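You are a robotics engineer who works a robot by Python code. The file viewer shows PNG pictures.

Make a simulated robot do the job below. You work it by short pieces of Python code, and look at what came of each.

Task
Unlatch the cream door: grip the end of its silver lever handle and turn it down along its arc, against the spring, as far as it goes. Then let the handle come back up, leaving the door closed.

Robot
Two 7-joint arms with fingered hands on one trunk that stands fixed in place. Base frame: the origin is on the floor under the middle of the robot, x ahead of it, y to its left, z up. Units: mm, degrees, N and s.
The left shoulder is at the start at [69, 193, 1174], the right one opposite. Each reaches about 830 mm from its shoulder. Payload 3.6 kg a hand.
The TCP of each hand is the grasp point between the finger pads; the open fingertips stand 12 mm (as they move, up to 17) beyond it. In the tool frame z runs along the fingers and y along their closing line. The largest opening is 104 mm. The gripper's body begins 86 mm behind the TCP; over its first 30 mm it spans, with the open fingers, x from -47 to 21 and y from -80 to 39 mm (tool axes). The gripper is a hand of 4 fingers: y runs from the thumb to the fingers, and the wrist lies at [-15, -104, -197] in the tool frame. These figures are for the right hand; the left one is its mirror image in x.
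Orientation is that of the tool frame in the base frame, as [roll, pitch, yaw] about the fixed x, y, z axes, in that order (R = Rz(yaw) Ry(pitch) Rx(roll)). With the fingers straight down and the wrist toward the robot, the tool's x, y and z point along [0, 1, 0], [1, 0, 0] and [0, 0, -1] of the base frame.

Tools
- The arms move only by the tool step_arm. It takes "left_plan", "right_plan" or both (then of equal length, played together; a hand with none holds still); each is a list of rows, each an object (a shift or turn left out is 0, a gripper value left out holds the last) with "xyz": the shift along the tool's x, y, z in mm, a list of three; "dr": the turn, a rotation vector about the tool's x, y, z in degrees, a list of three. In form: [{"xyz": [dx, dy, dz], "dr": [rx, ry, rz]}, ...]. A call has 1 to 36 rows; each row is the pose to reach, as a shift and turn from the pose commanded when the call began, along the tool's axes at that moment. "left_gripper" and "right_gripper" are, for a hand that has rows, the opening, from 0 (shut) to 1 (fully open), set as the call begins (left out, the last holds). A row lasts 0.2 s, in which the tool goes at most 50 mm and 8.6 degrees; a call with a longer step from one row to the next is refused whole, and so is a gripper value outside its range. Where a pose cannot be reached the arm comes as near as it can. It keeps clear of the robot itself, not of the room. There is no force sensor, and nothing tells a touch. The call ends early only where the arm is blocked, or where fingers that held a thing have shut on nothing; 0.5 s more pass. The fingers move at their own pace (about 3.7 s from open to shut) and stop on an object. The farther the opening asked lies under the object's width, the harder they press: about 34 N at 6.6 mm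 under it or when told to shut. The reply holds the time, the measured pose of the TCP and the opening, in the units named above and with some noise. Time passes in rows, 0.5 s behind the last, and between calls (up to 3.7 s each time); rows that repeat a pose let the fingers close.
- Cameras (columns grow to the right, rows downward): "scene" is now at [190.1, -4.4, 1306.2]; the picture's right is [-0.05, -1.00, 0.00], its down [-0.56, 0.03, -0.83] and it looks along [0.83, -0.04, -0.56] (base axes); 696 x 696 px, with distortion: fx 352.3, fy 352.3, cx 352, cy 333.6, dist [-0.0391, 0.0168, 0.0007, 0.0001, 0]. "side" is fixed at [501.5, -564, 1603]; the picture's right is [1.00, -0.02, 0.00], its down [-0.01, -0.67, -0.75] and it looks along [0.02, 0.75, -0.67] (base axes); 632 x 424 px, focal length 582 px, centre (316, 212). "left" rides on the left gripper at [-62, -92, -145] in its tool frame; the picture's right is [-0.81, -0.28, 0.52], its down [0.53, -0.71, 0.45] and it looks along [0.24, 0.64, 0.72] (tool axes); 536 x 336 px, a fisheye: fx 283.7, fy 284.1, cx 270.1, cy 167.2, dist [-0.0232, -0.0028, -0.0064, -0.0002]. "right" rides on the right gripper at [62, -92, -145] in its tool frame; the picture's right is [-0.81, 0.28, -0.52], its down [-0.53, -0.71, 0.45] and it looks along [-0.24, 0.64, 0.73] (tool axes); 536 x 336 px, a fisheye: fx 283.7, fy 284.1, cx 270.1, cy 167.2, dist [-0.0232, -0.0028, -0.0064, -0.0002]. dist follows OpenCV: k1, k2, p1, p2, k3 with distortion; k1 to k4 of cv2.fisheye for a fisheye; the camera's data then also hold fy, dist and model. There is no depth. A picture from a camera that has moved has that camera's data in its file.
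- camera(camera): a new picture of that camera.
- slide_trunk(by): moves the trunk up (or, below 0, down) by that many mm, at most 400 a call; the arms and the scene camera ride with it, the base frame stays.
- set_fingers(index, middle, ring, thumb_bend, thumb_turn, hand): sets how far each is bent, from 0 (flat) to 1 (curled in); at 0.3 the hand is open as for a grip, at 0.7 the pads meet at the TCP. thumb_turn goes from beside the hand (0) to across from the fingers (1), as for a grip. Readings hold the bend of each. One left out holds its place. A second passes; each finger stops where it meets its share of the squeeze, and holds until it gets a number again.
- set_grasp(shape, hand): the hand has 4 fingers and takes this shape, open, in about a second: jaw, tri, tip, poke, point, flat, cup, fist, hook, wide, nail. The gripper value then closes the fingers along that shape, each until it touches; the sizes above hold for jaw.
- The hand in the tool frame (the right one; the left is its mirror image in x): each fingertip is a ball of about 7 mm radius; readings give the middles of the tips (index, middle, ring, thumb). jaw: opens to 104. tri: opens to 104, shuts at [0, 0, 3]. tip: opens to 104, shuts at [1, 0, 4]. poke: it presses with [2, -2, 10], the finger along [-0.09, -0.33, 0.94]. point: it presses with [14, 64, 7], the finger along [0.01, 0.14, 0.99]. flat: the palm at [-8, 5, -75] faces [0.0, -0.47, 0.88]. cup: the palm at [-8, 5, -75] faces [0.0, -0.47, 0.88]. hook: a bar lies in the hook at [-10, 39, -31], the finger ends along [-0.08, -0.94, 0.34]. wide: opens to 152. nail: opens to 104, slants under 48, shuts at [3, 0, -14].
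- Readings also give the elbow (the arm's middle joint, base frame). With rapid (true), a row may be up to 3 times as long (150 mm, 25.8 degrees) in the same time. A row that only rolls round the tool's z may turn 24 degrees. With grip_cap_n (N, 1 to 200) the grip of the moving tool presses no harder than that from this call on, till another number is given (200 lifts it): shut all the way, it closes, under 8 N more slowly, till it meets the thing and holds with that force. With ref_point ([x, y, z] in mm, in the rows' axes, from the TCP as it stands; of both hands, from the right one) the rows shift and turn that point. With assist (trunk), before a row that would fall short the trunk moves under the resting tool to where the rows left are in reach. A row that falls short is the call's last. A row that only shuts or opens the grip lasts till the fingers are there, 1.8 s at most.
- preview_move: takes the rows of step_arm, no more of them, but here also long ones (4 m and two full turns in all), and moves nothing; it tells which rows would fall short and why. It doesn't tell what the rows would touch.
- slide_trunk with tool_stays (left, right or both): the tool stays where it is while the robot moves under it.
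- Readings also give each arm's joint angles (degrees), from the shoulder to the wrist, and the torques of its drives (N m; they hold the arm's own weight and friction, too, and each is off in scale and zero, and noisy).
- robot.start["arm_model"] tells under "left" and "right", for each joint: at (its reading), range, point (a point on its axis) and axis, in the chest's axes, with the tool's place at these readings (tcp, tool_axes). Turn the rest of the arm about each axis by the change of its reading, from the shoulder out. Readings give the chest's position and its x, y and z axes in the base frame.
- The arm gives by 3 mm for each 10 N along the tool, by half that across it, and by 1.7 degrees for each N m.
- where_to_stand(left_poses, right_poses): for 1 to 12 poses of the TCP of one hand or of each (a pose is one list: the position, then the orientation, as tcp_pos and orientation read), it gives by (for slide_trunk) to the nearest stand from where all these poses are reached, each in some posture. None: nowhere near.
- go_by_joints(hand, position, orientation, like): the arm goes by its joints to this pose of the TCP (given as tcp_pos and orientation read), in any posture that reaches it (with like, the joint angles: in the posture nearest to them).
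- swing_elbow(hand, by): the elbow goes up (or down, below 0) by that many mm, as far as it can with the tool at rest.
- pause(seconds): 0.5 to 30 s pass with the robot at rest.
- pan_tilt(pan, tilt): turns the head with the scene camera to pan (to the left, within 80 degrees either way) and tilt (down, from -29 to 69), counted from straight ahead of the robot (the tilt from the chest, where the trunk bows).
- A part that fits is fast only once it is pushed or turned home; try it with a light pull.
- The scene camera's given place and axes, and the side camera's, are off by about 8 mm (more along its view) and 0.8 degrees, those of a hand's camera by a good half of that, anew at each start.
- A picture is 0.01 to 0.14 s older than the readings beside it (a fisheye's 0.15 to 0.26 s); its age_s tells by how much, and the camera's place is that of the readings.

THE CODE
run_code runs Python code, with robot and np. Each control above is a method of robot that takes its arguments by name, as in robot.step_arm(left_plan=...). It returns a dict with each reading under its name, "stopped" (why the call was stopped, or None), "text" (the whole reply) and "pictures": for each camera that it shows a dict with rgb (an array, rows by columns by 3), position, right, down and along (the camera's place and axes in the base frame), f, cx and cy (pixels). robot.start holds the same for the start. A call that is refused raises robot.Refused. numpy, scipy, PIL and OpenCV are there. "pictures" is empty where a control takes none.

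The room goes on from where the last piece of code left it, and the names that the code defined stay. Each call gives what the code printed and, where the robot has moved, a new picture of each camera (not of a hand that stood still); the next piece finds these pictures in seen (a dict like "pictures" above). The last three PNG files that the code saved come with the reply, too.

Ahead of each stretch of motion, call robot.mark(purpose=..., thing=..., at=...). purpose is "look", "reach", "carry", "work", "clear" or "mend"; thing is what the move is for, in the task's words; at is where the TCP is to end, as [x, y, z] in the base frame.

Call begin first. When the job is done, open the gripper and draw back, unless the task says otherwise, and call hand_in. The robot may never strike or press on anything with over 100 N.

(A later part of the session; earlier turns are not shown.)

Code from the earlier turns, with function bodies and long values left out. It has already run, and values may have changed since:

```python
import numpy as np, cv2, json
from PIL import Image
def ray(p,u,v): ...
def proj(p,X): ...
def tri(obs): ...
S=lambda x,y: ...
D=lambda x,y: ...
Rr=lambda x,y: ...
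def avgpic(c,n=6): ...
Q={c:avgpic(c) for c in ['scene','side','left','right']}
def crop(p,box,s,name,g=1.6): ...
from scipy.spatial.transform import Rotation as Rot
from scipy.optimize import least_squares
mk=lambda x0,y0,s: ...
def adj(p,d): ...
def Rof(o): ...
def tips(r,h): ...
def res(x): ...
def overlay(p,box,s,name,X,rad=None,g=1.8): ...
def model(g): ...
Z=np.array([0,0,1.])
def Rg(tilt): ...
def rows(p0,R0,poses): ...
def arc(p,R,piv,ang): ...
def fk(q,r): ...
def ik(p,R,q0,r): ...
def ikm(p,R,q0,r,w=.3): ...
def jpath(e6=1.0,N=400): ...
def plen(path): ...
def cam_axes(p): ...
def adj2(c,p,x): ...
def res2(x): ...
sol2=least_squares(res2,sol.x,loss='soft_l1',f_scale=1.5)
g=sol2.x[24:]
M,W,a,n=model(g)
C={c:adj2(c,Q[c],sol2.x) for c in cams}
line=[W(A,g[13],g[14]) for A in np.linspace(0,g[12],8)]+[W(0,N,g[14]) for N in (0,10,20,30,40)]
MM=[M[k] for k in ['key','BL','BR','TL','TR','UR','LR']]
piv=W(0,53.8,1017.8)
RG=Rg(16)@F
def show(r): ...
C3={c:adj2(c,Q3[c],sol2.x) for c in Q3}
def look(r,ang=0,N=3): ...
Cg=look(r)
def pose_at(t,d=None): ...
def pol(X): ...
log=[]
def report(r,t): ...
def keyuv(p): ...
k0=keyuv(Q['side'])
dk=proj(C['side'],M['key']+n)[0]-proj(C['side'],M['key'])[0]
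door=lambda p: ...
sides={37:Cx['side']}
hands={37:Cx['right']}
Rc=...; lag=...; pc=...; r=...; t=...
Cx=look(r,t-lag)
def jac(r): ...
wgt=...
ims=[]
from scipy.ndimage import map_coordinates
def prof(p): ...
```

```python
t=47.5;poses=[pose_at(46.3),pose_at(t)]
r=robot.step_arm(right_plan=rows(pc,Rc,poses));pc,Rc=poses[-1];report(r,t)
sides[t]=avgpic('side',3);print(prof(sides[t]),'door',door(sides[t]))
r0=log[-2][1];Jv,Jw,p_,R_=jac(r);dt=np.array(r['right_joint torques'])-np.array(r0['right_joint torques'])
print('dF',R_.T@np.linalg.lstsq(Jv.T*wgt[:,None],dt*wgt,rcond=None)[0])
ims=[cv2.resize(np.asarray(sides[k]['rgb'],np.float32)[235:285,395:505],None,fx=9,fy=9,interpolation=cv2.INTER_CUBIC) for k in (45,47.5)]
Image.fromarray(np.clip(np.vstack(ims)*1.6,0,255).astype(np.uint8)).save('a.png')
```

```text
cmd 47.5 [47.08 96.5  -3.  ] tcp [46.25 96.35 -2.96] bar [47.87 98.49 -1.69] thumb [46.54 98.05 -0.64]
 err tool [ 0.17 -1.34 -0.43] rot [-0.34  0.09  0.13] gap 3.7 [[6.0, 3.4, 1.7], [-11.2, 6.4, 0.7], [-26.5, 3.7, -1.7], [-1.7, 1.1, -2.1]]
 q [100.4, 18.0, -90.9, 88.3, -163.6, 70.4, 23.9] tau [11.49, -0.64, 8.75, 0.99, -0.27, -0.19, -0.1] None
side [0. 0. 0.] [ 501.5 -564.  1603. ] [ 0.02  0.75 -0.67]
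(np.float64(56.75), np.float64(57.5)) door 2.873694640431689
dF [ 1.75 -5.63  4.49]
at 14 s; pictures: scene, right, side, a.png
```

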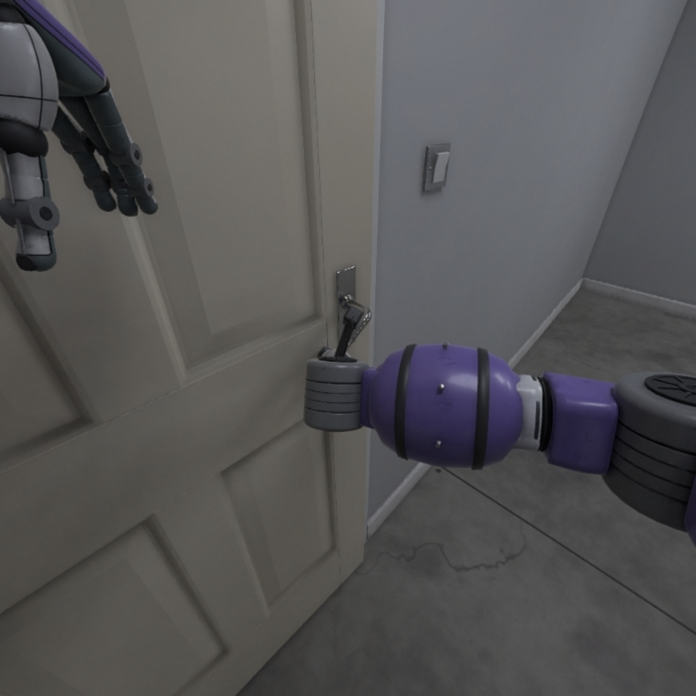

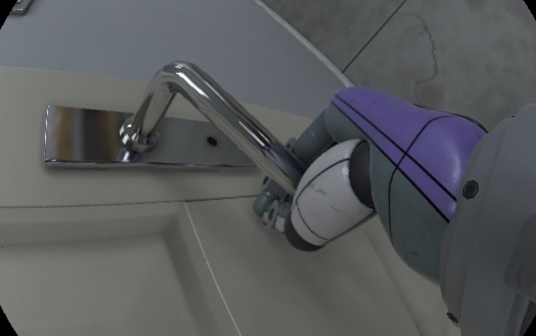

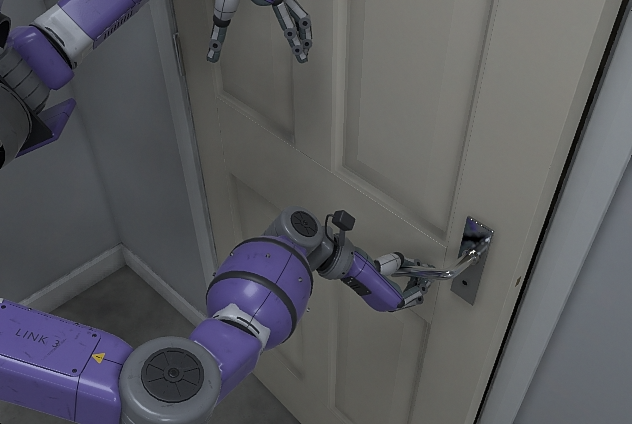

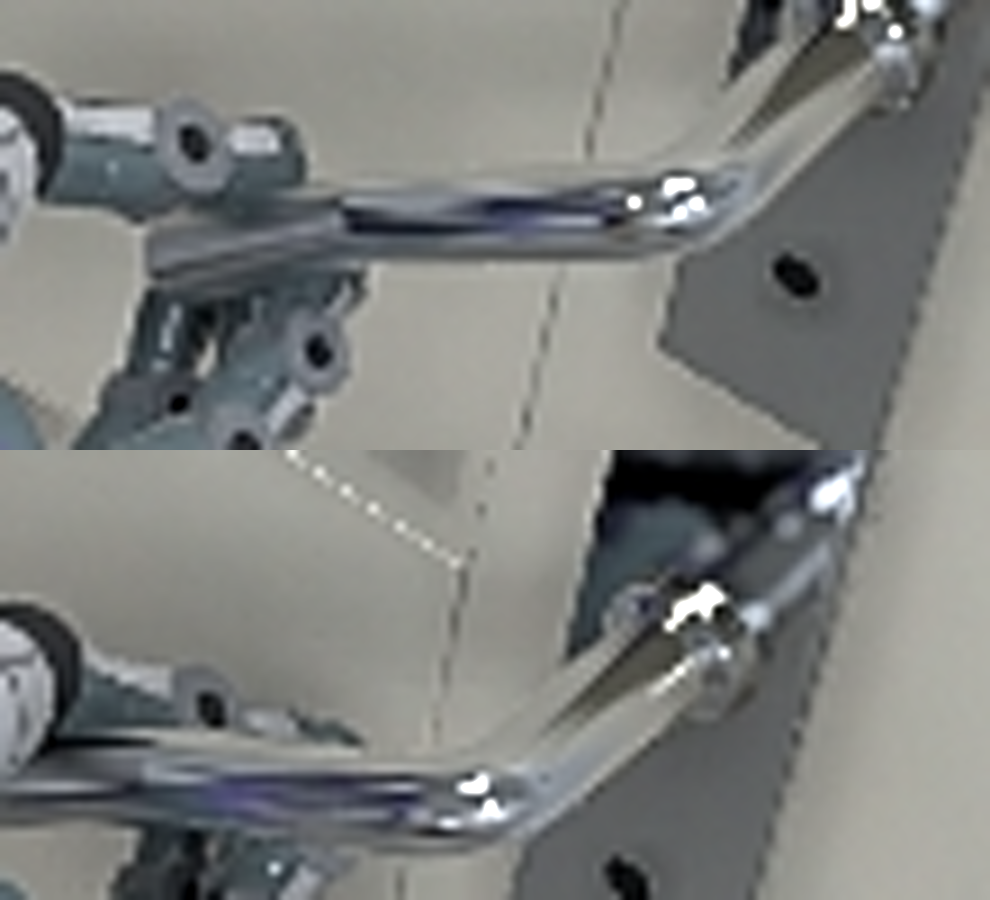

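```python
rs=r
Q4={c:avgpic(c,4) for c in ['scene','side','right','left']};C4={c:adj2(c,Q4[c],sol2.x) for c in Q4}
crop(C4['side'],(350,200,540,330),6,'a.png',1.7)
crop(C4['right'],(20,40,380,290),4,'b.png',1.9)
crop(C4['left'],(300,30,440,170),7,'c.png',1.7)
print(robot.camera(camera='side')['text'])
```

```text
scene [0. 0. 0.] [ 189.6   -4.1 1306.3] [ 0.83 -0.04 -0.56]
side [0. 0. 0.] [ 501.5 -564.  1603. ] [ 0.02  0.75 -0.67]
right [0. 0. 0.] [ 562.9  -18.3 1081.6] [ 0.67  0.05 -0.74]
left [0. 0. 0.] [ 349.2   91.1 1381.5] [ 0.64  0.24 -0.73]
taken
at 14 s; pictures: a.png, b.png, c.png
```

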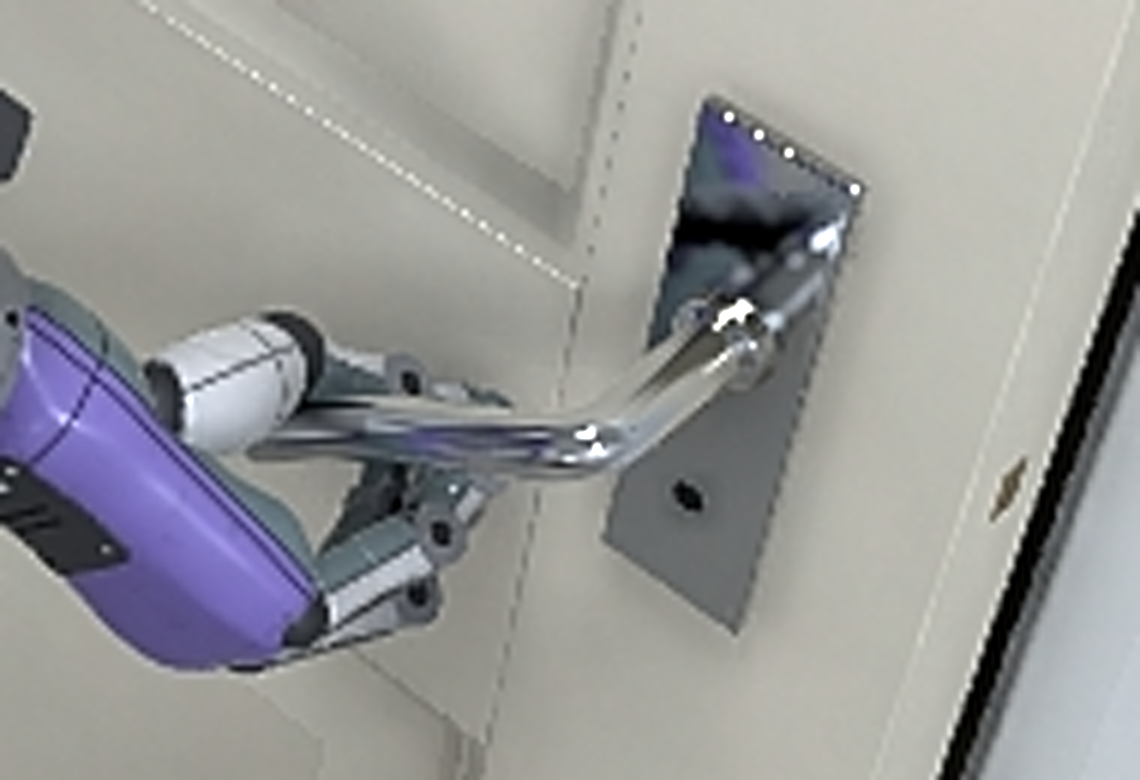

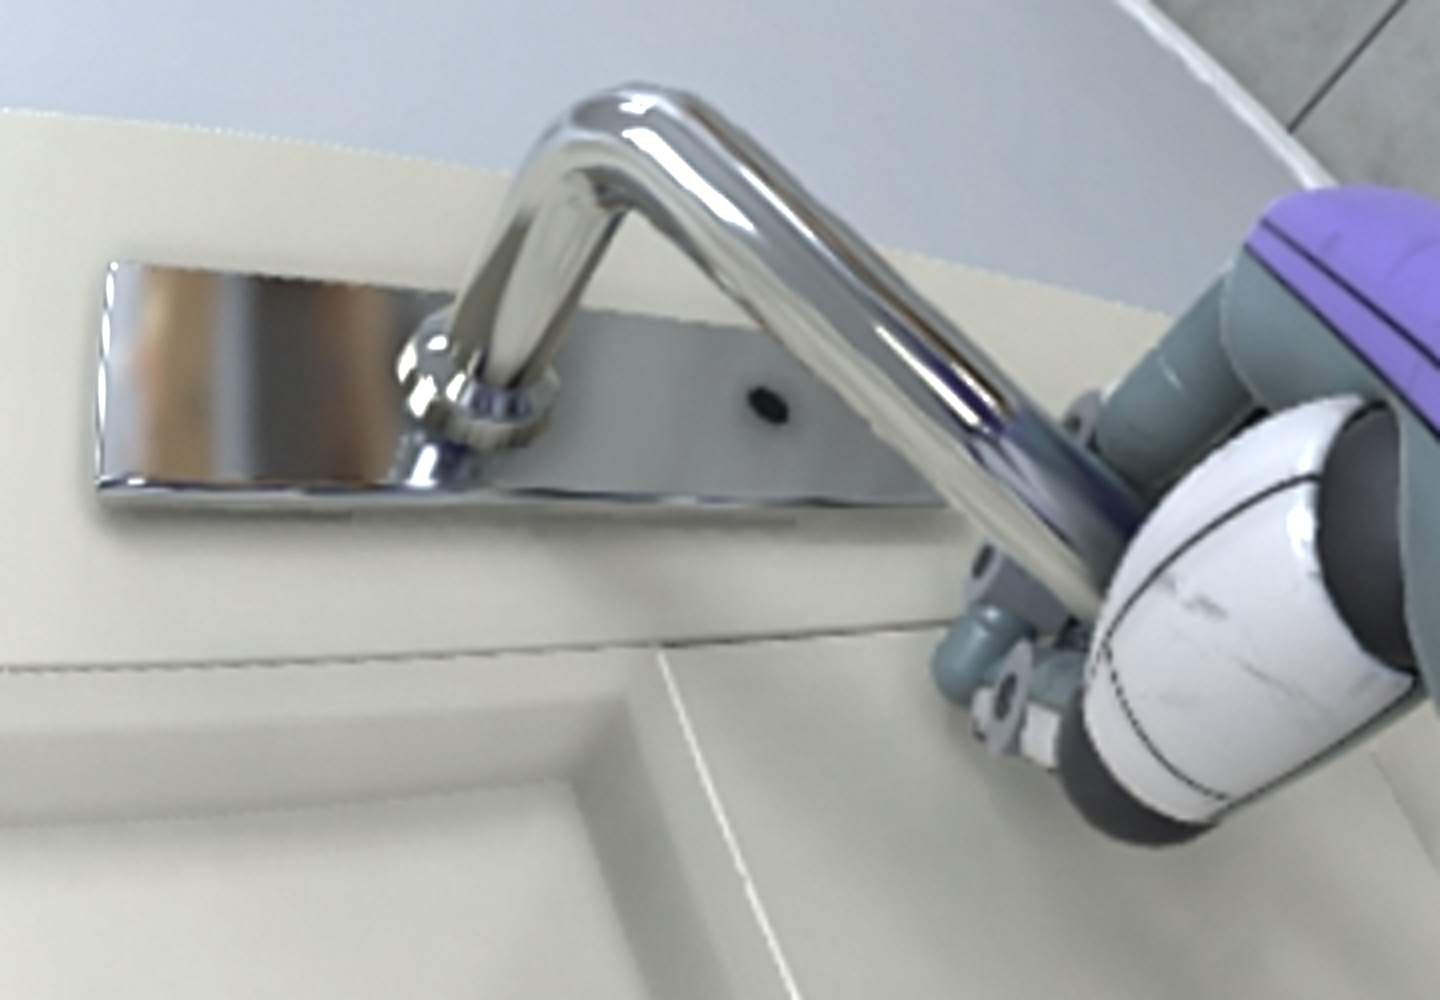

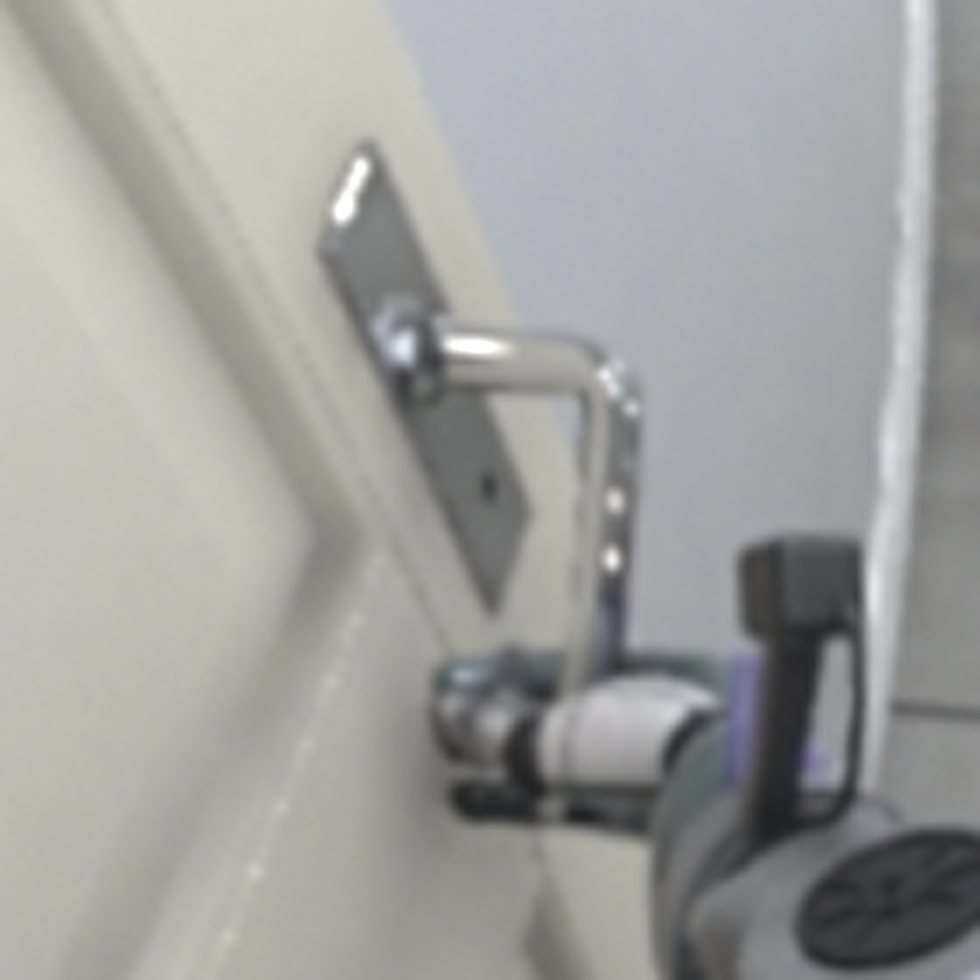

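```python
E=mk(350,200,6);Hh=mk(20,40,4);Ll=mk(300,30,7)
ob={'key':dict(side=E(687,497),right=Hh(769,404),left=Ll(489,486)),
'TL':dict(side=E(706,98),right=Hh(97,486),left=Ll(326,250)),
'TR':dict(side=E(863,188),right=Hh(110,262),left=Ll(370,142)),
'BL':dict(side=E(603,539),left=Ll(494,618)),'BR':dict(side=E(737,636),left=Ll(533,515)),
'UR':dict(side=E(581,288),right=Hh(659,645))}
for k,o in ob.items():
    X,e=tri([(C4[c],uv) for c,uv in o.items()]);v=X-M[k];print(k,np.array([v@a,v@n,v[2]]),e)
o,d=ray(C['side'],177,55);s=((W(0,0,0)-o)@n)/(d@n);hg=o+s*d;print('hinge',hg,(hg-W(0,0,0))@a)
def doorT(X,ph):
    return hg+(np.asarray(X)-hg)@Rot.from_euler('z',-ph,degrees=True).as_matrix().T
for c in ['side','right','left']:
    s=least_squares(lambda x:np.concatenate([proj(C4[c],doorT(M[k],x[0]))[0]-o[c] for k,o in ob.items() if c in o]),[3.]);print(c,s.x,(doorT(M['key'],s.x[0])-M['key'])@n,s.fun)
    if c=='side':ph=s.x[0]
T4=tips(rs,'right');print('tips to door face',(doorT(T4,-ph)-W(0,g[7],0))@n)
for th in (30,34,38,41):
    b=doorT(arc(W(96.5,53.8,1018.5),RG,piv,th)[0],ph);print(th,'bar in tool',Rof(rs['right_orientation']).T@(b-rs['right_tcp_pos']))
ln=[doorT(arc(x,RG,piv,th)[0],ph) for x in line for th in (30,35,40)]
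overlay(C4['side'],(370,230,500,320),9,'a.png',ln+list(doorT(MM,ph)),None,1.7)
overlay(C4['right'],(20,40,380,290),4,'b.png',ln+list(doorT(MM,ph)),None,1.7)
```

```text
key [ 2.06 52.05  1.89] [0.3, 0.9, 0.7]
TL [ 1.76 48.18  0.61] [0.2, 0.8, 0.8]
TR [ 2.29 50.81  0.93] [0.7, 1.6, 1.7]
BL [ 2.33 47.41 -0.37] [0.0, 0.0]
BR [ 2.61 50.42 -1.82] [0.4, 0.4]
UR [-0.   47.97  0.49] [0.6, 0.6]
hinge [ 247.68  528.73 1044.87] 727.5297275297288
side [3.89] 49.35900123463267 [ 1.07  0.12 -0.09  0.28 -0.21  0.98  0.19  0.28  0.35 -0.14 -0.25 -0.37]
right [4.05] 51.32182385348072 [ 0.9   1.71  1.86 -0.98  2.33 -0.38  0.8   2.2 ]
left [3.88] 49.237797711064516 [-0.66  0.43  0.14 -0.23  0.46 -0.68  0.25 -0.35 -0.2  -0.96]
tips to door face [10.44 12.86 15.24 13.94]
30 bar in tool [  1.09 -17.02 -53.44]
34 bar in tool [ -0.75 -10.74 -51.85]
38 bar in tool [ -2.14  -4.34 -50.26]
41 bar in tool [ -2.87   0.51 -49.06]
at 14 s; pictures: a.png, b.png
```

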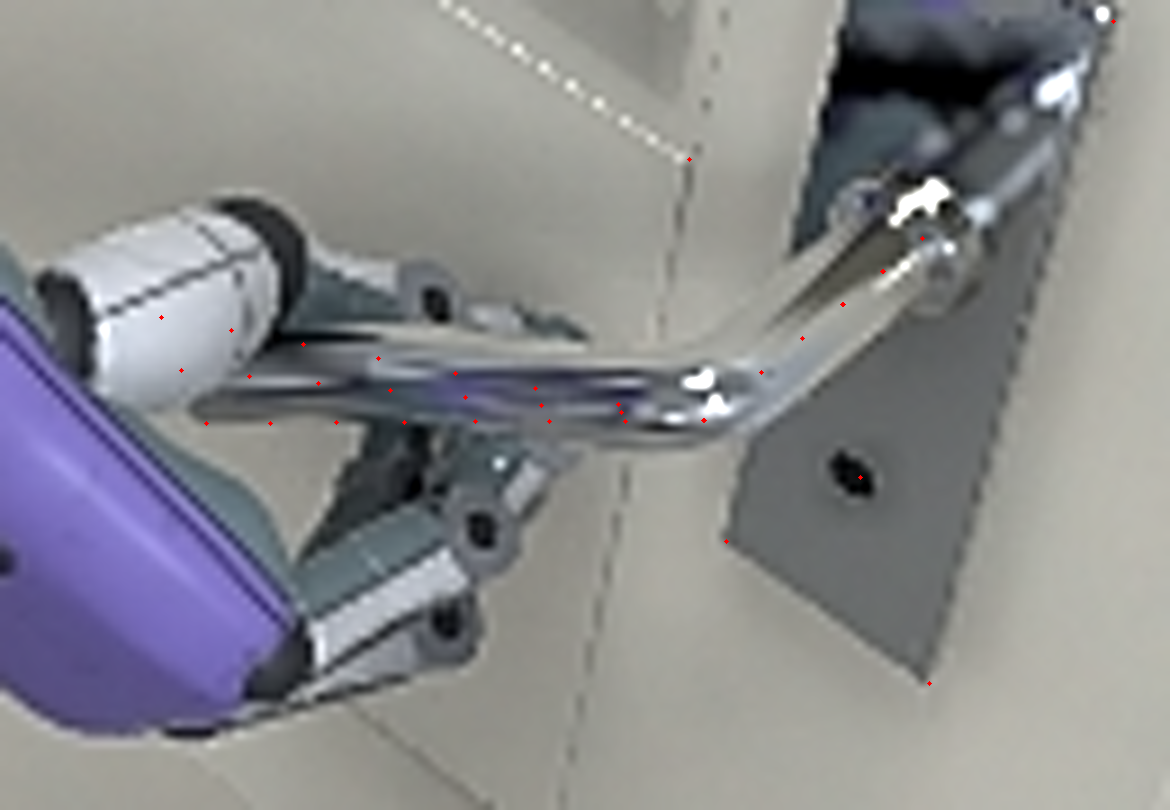

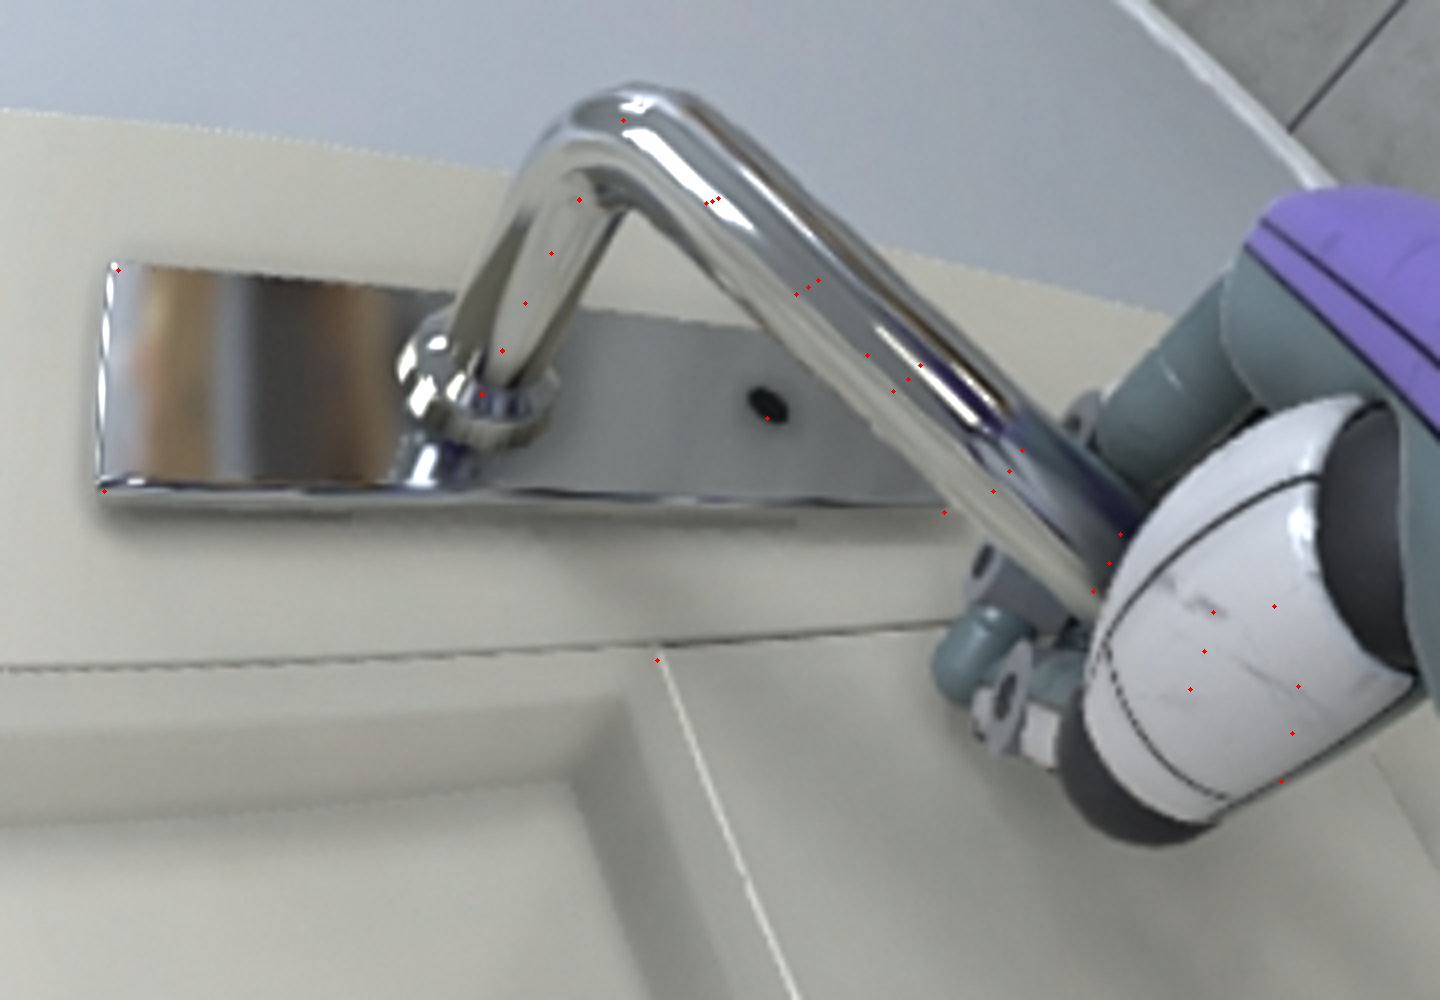

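```python
def hinge_pose(p,R,dph):
    return doorT(p,dph),Rot.from_euler('z',-dph,degrees=True).as_matrix()@R
ss=(1-np.cos(np.linspace(0,np.pi,12)[1:]))/2
poses=[hinge_pose(pc,Rc,-3.9*s) for s in ss]
print(robot.preview_move(right_plan=rows(pc,Rc,poses))['text'])
robot.mark(purpose='mend',thing='cream door',at=[float(v) for v in poses[-1][0]])
r=robot.step_arm(right_plan=rows(pc,Rc,poses));pc,Rc=poses[-1];report(r,47.5)
Cx=look(r,36);print('door',door(Cx['side']),'tips to door',(tips(r,'right')-W(0,g[7],0))@n,prof(Cx['side']))
```

```text
every row is in reach
right fingertips at the last pose, as now bent (base frame): [[720.0, 52.0, 948.0], [711.0, 58.0, 935.0], [700.0, 64.0, 925.0], [711.0, 55.0, 945.0]]
cmd 47.5 [ 47.93  95.2  -48.13] tcp [ 47.69  94.79 -45.87] bar [ 49.58  97.91 -45.3 ] thumb [ 48.73  98.13 -43.84]
 err tool [ 0.3   0.12 -2.31] rot [-0.76  0.06  0.02] gap 1.2 [[6.5, 2.5, 2.2], [-12.0, 6.1, 2.0], [-26.5, 3.7, -1.7], [-3.4, 2.2, -1.4]]
 q [101.3, 11.8, -90.4, 75.7, -161.1, 61.7, 18.7] tau [13.26, -1.71, 9.65, 1.49, -0.83, -0.75, -0.14] None
scene [0. 0. 0.] [ 189.4   -4.8 1306.3] [ 0.83 -0.04 -0.56]
side [0. 0. 0.] [ 501.5 -564.  1603. ] [ 0.02  0.75 -0.67]
right [0. 0. 0.] [ 599.3    4.6 1081.2] [ 0.67  0.09 -0.74]
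door -0.00812133243418232 tips to door [11.78 13.67 17.33 15.64] (np.float64(44.0), np.float64(58.75))
at 17 s; pictures: scene, right, side, a.png, b.png, c.png
```

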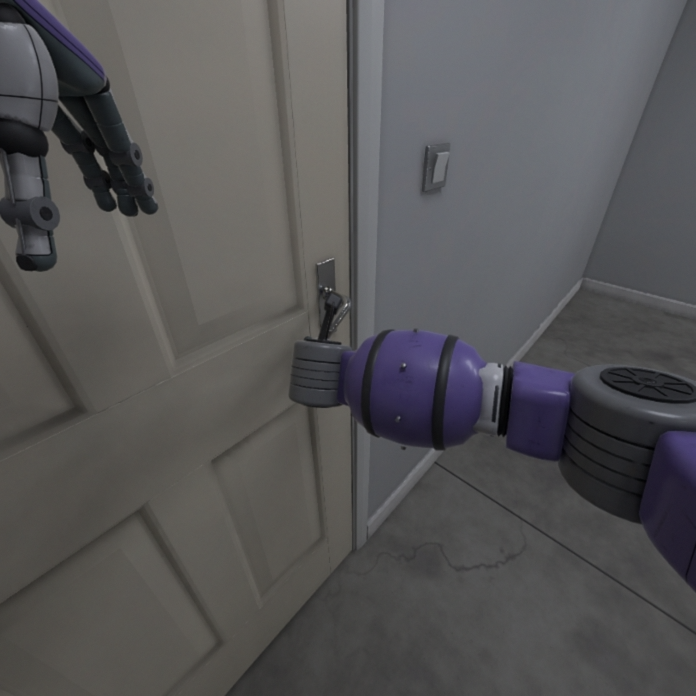

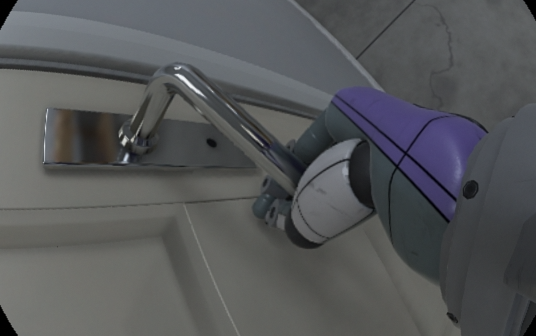

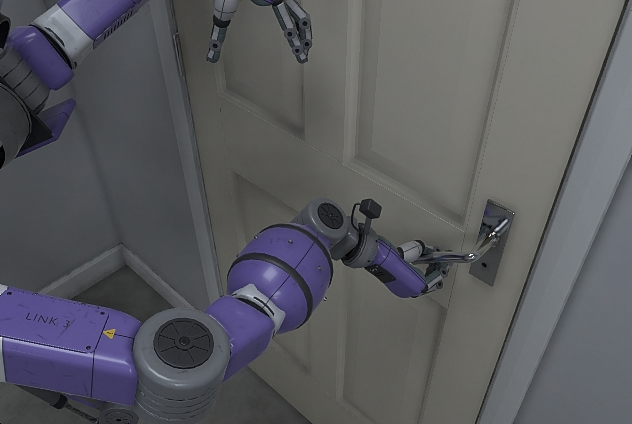

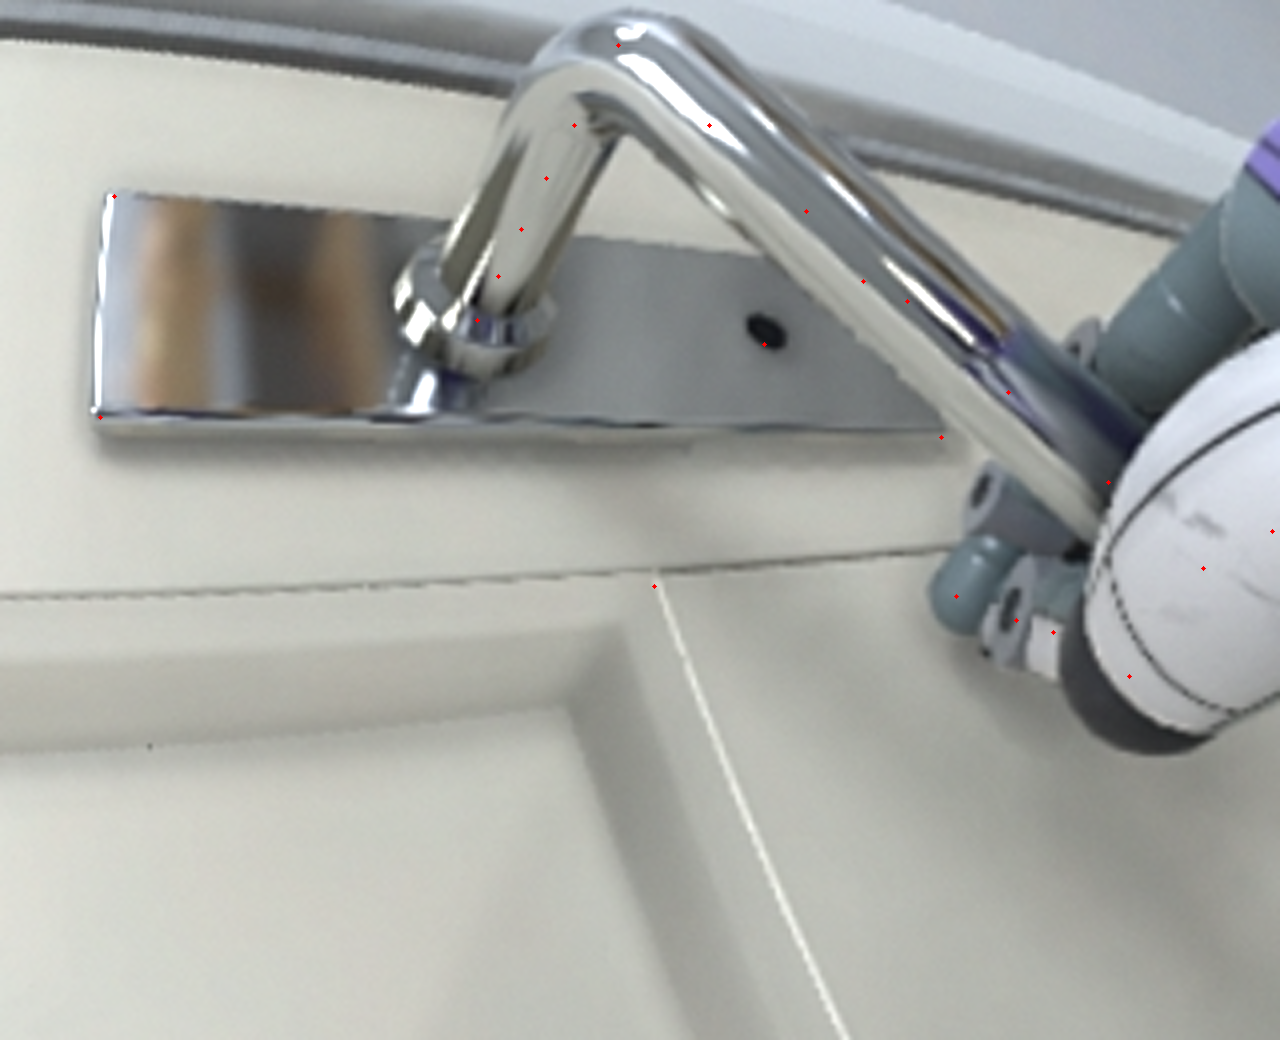

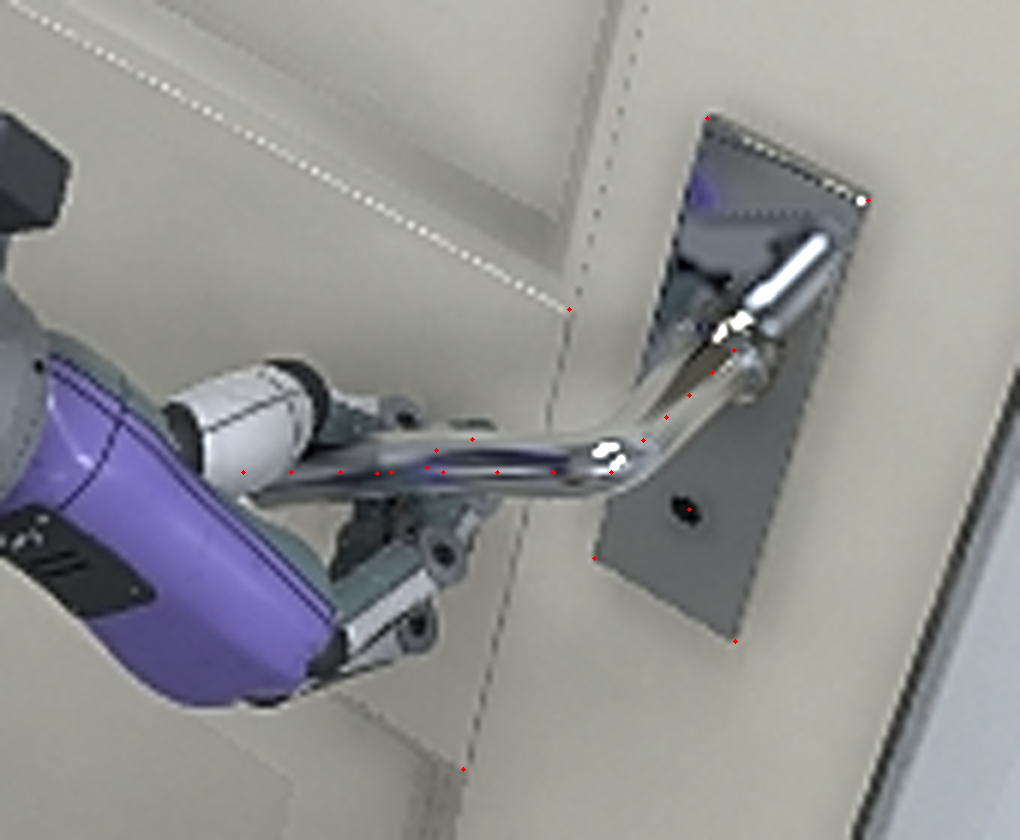

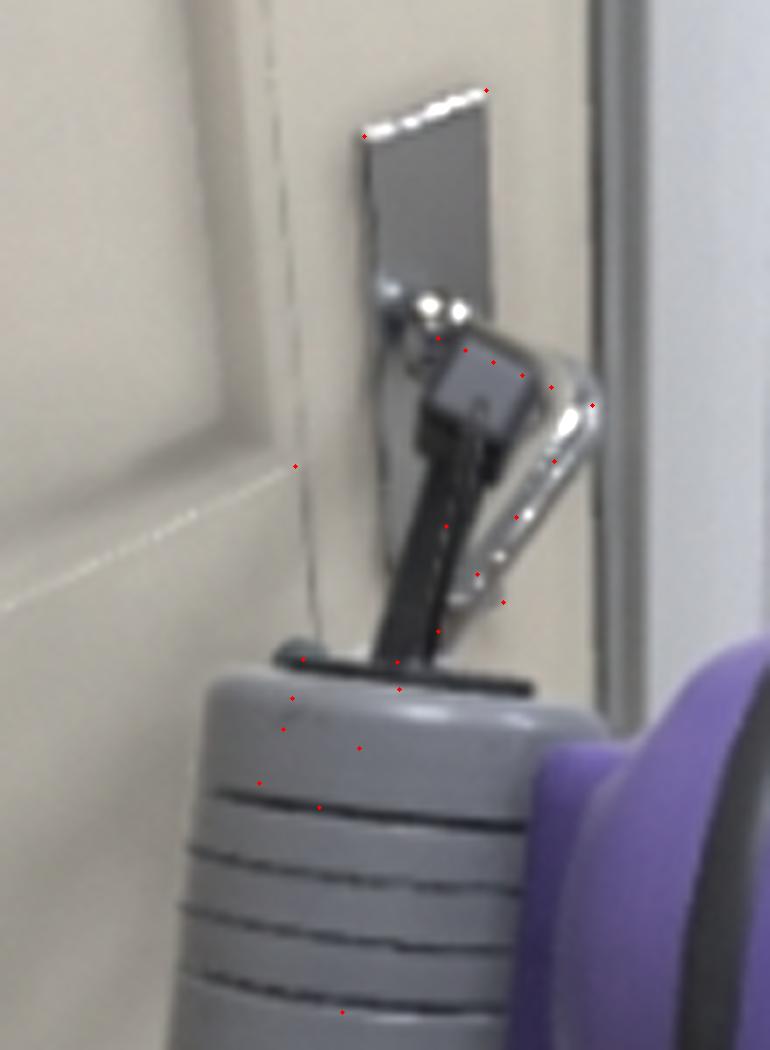

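```python
pb,Rb=pc.copy(),Rc.copy();Cb=Cx
poses=[arc(pb,Rb,piv,x) for x in (2,4.5,6.5)]
robot.mark(purpose='work',thing='silver lever handle',at=[float(v) for v in poses[-1][0]])
r=robot.step_arm(right_plan=rows(pc,Rc,poses));pc,Rc=poses[-1];report(r,54)
def dF():
    r0,r1=log[-2][1],log[-1][1];Jv,Jw,p_,R_=jac(r1);dt=np.array(r1['right_joint torques'])-np.array(r0['right_joint torques'])
    return R_.T@np.linalg.lstsq(Jv.T*wgt[:,None],dt*wgt,rcond=None)[0]
print('dF',dF())
Cx=look(r,41);print('door',door(Cx['side']),'tips to door',(tips(r,'right')-W(0,g[7],0))@n)
ims=[cv2.resize(np.asarray(p['rgb'],np.float32)[235:285,395:505],None,fx=9,fy=9,interpolation=cv2.INTER_CUBIC) for p in (sides[45],Cb['side'],Cx['side'])]
Image.fromarray(np.clip(np.vstack(ims)*1.6,0,255).astype(np.uint8)).save('c.png')
```

```text
cmd 54 [ 54.43  95.2  -48.13] tcp [ 51.46  95.5  -47.21] bar [ 53.16  98.54 -46.91] thumb [ 53.12  98.56 -45.58]
 err tool [-0.24 -4.61 -2.01] rot [-0.58  0.01  0.3 ] gap 0.8 [[5.9, -1.1, 1.6], [-12.0, 6.1, 2.0], [-26.5, 3.7, -1.7], [-3.2, 3.0, -0.8]]
 q [105.8, 10.3, -101.0, 74.3, -163.2, 60.8, 25.8] tau [10.81, 1.28, 6.14, -2.77, -0.03, 0.46, -0.05] None
dF [-1.31  9.75  5.27]
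scene [0. 0. 0.] [ 188.    -4.3 1307.4] [ 0.83 -0.04 -0.56]
side [0. 0. 0.] [ 501.5 -564.  1603. ] [ 0.02  0.75 -0.67]
right [0. 0. 0.] [ 593.1   11.6 1071.6] [ 0.72  0.04 -0.69]
door -0.0013413631763138116 tips to door [10.19 12.3  15.97 13.9 ]
at 18 s; pictures: scene, right, side, a.png, b.png, c.png
```

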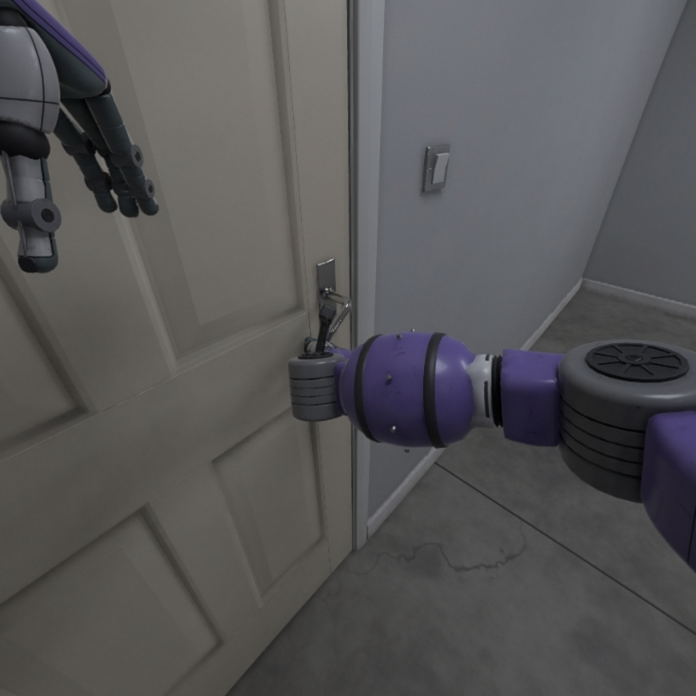

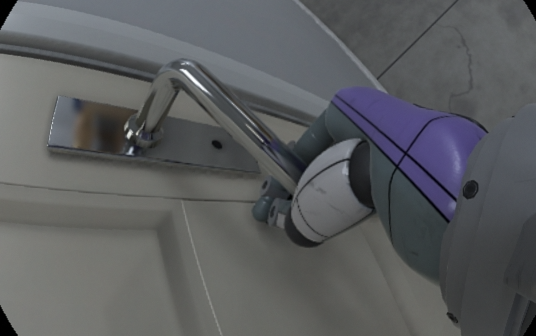

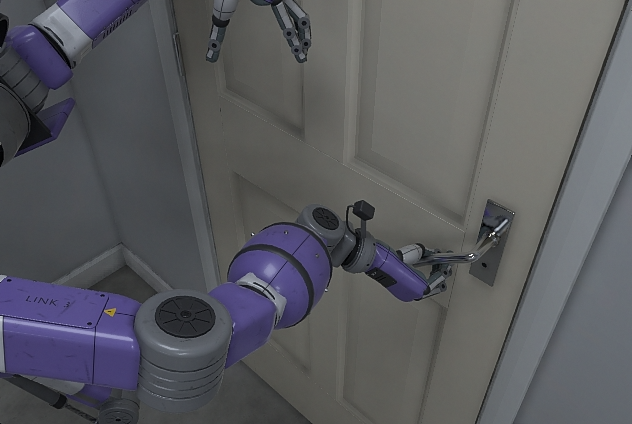

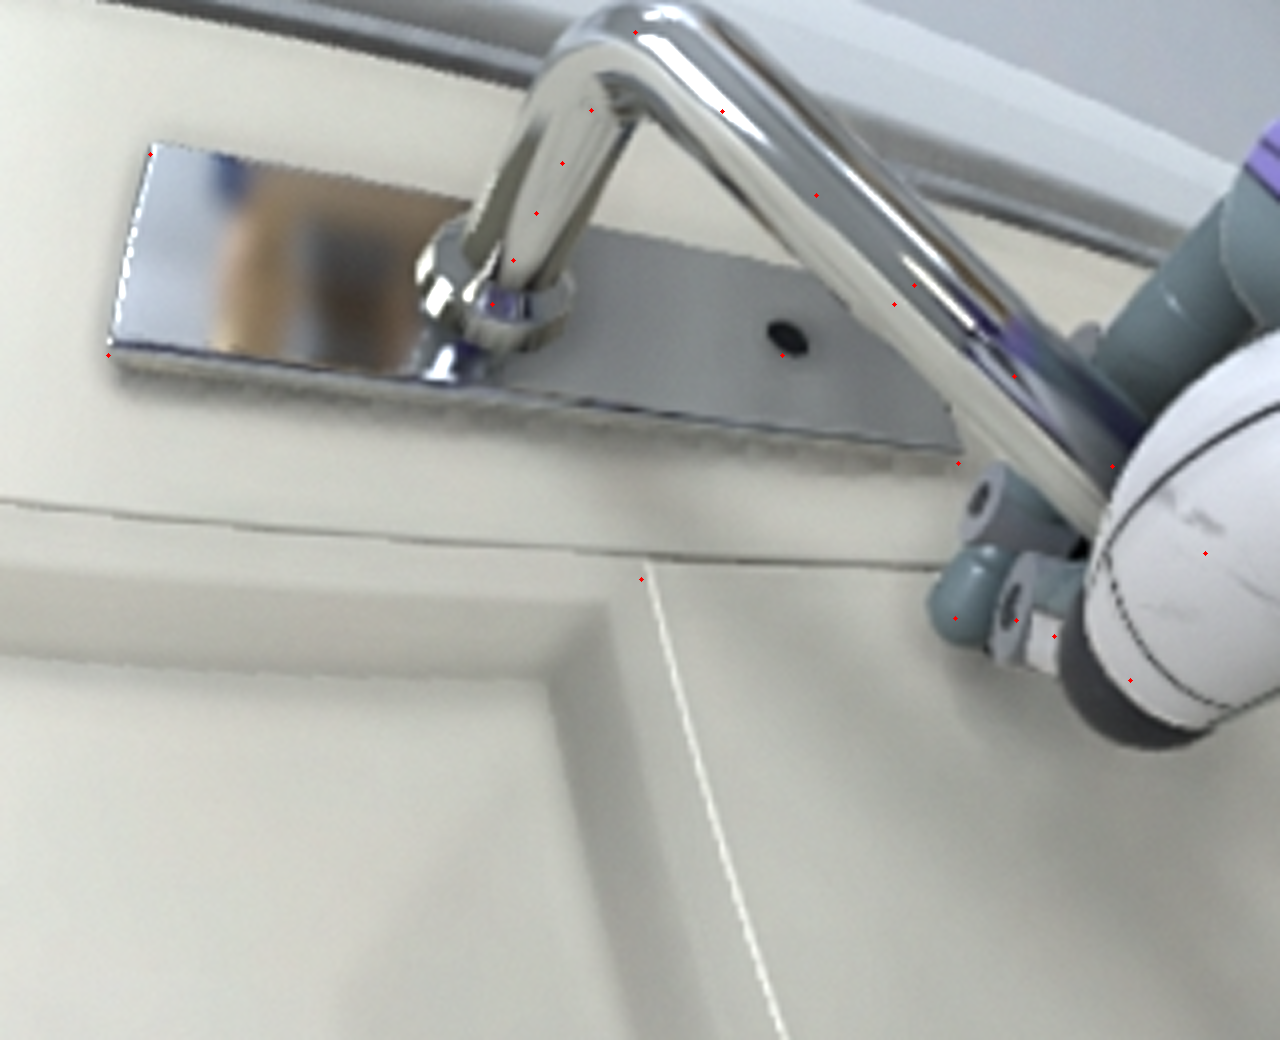

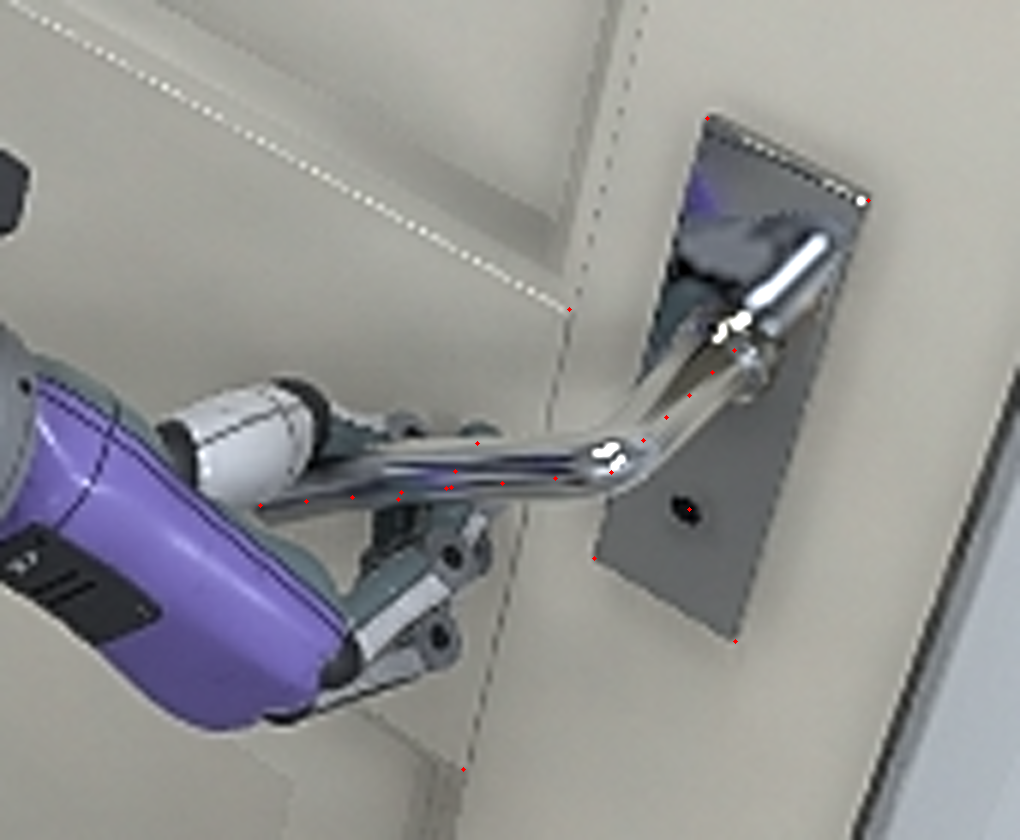

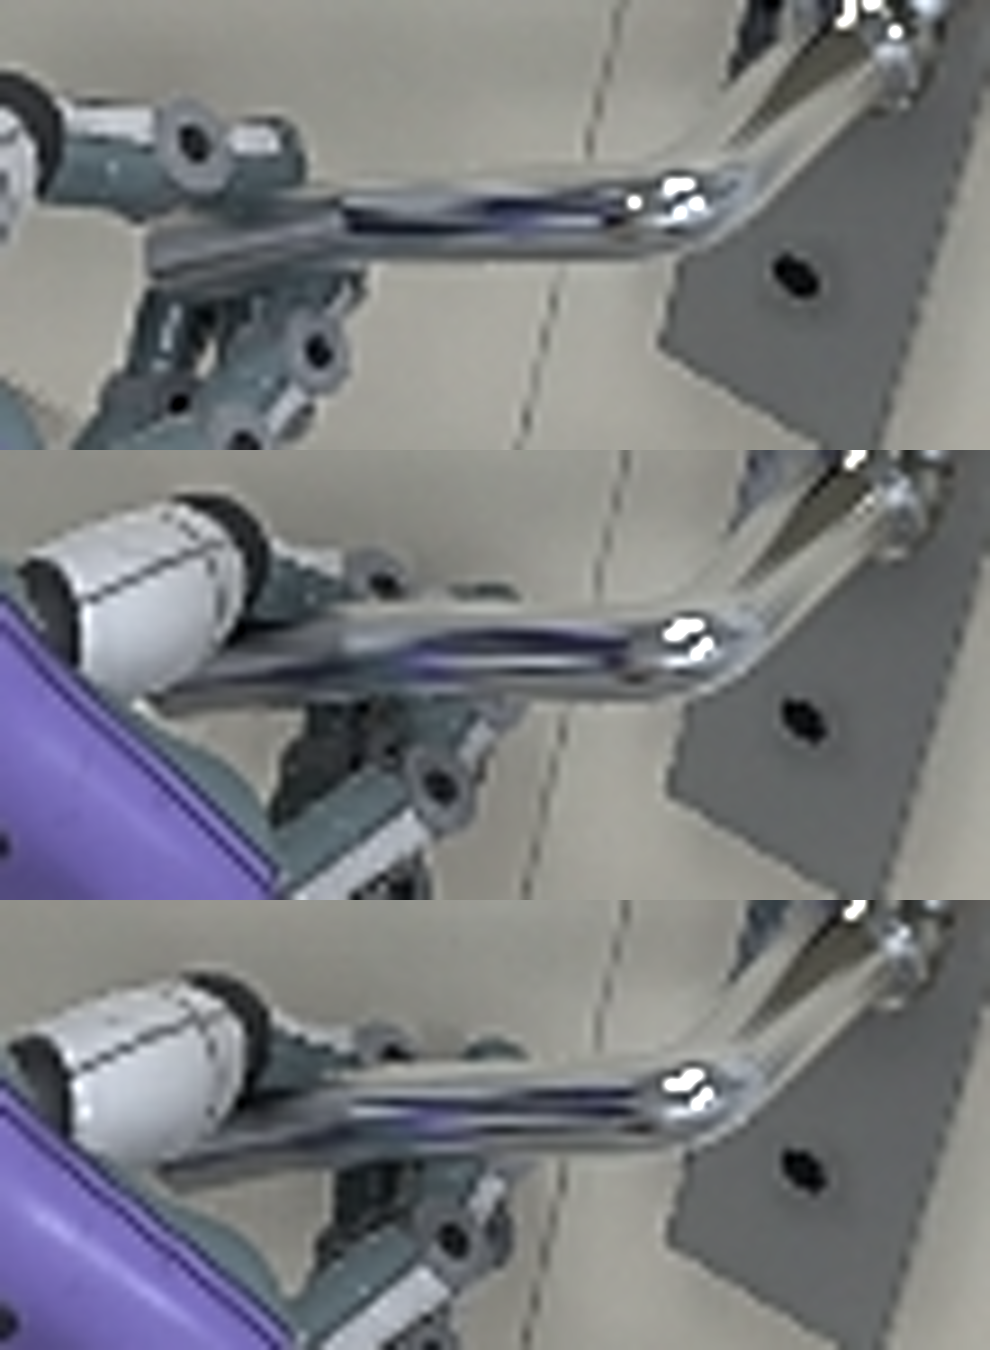

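```python
ss=(1-np.cos(np.linspace(0,np.pi,13)[1:]))/2
poses=[arc(pb,Rb,piv,6.5-47*s) for s in ss]
print(robot.preview_move(right_plan=rows(pc,Rc,poses))['text'])
robot.mark(purpose='work',thing='silver lever handle',at=[float(v) for v in poses[-1][0]])
r=robot.step_arm(right_plan=rows(pc,Rc,poses));pc,Rc=poses[-1];report(r,7)
Cx=look(r,0);print('door',door(Cx['side']),'tips to door',(tips(r,'right')-W(0,g[7],0))@n)
print('bar in tool',Rof(r['right_orientation']).T@(W(96.5,53.8,1018.5)-r['right_tcp_pos']))
```

```text
every row is in reach
right fingertips at the last pose, as now bent (base frame): [[697.0, 75.0, 1007.0], [684.0, 86.0, 998.0], [671.0, 93.0, 999.0], [689.0, 78.0, 1002.0]]
cmd 7 [  7.43  95.2  -48.13] tcp [  9.1   94.2  -45.56] bar [ 11.24  97.71 -44.08] thumb [ 11.58  97.49 -42.03]
 err tool [ 0.94  3.26 -1.92] rot [-0.37  0.14 -0.01] gap 1.0 [[6.2, 0.3, 1.2], [-13.3, 5.6, 1.7], [-26.5, 3.7, -1.7], [-3.2, 5.0, -2.3]]
 q [108.8, 15.8, -80.8, 73.8, -113.5, 56.6, 10.3] tau [15.09, -1.2, 12.1, 1.74, -0.52, -1.69, -0.09] None
scene [0. 0. 0.] [ 189.5   -4.7 1307.1] [ 0.83 -0.04 -0.56]
side [0. 0. 0.] [ 501.5 -564.  1603. ] [ 0.02  0.75 -0.67]
right [0. 0. 0.] [ 646.7  -43.5 1133.9] [ 0.26  0.5  -0.82]
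door 0.0027468049678030086 tips to door [12.55 14.15 17.58 17.45]
bar in tool [ -3.51  -4.87 -47.91]
at 21 s; pictures: scene, right, side, a.png, b.png, c.png
```

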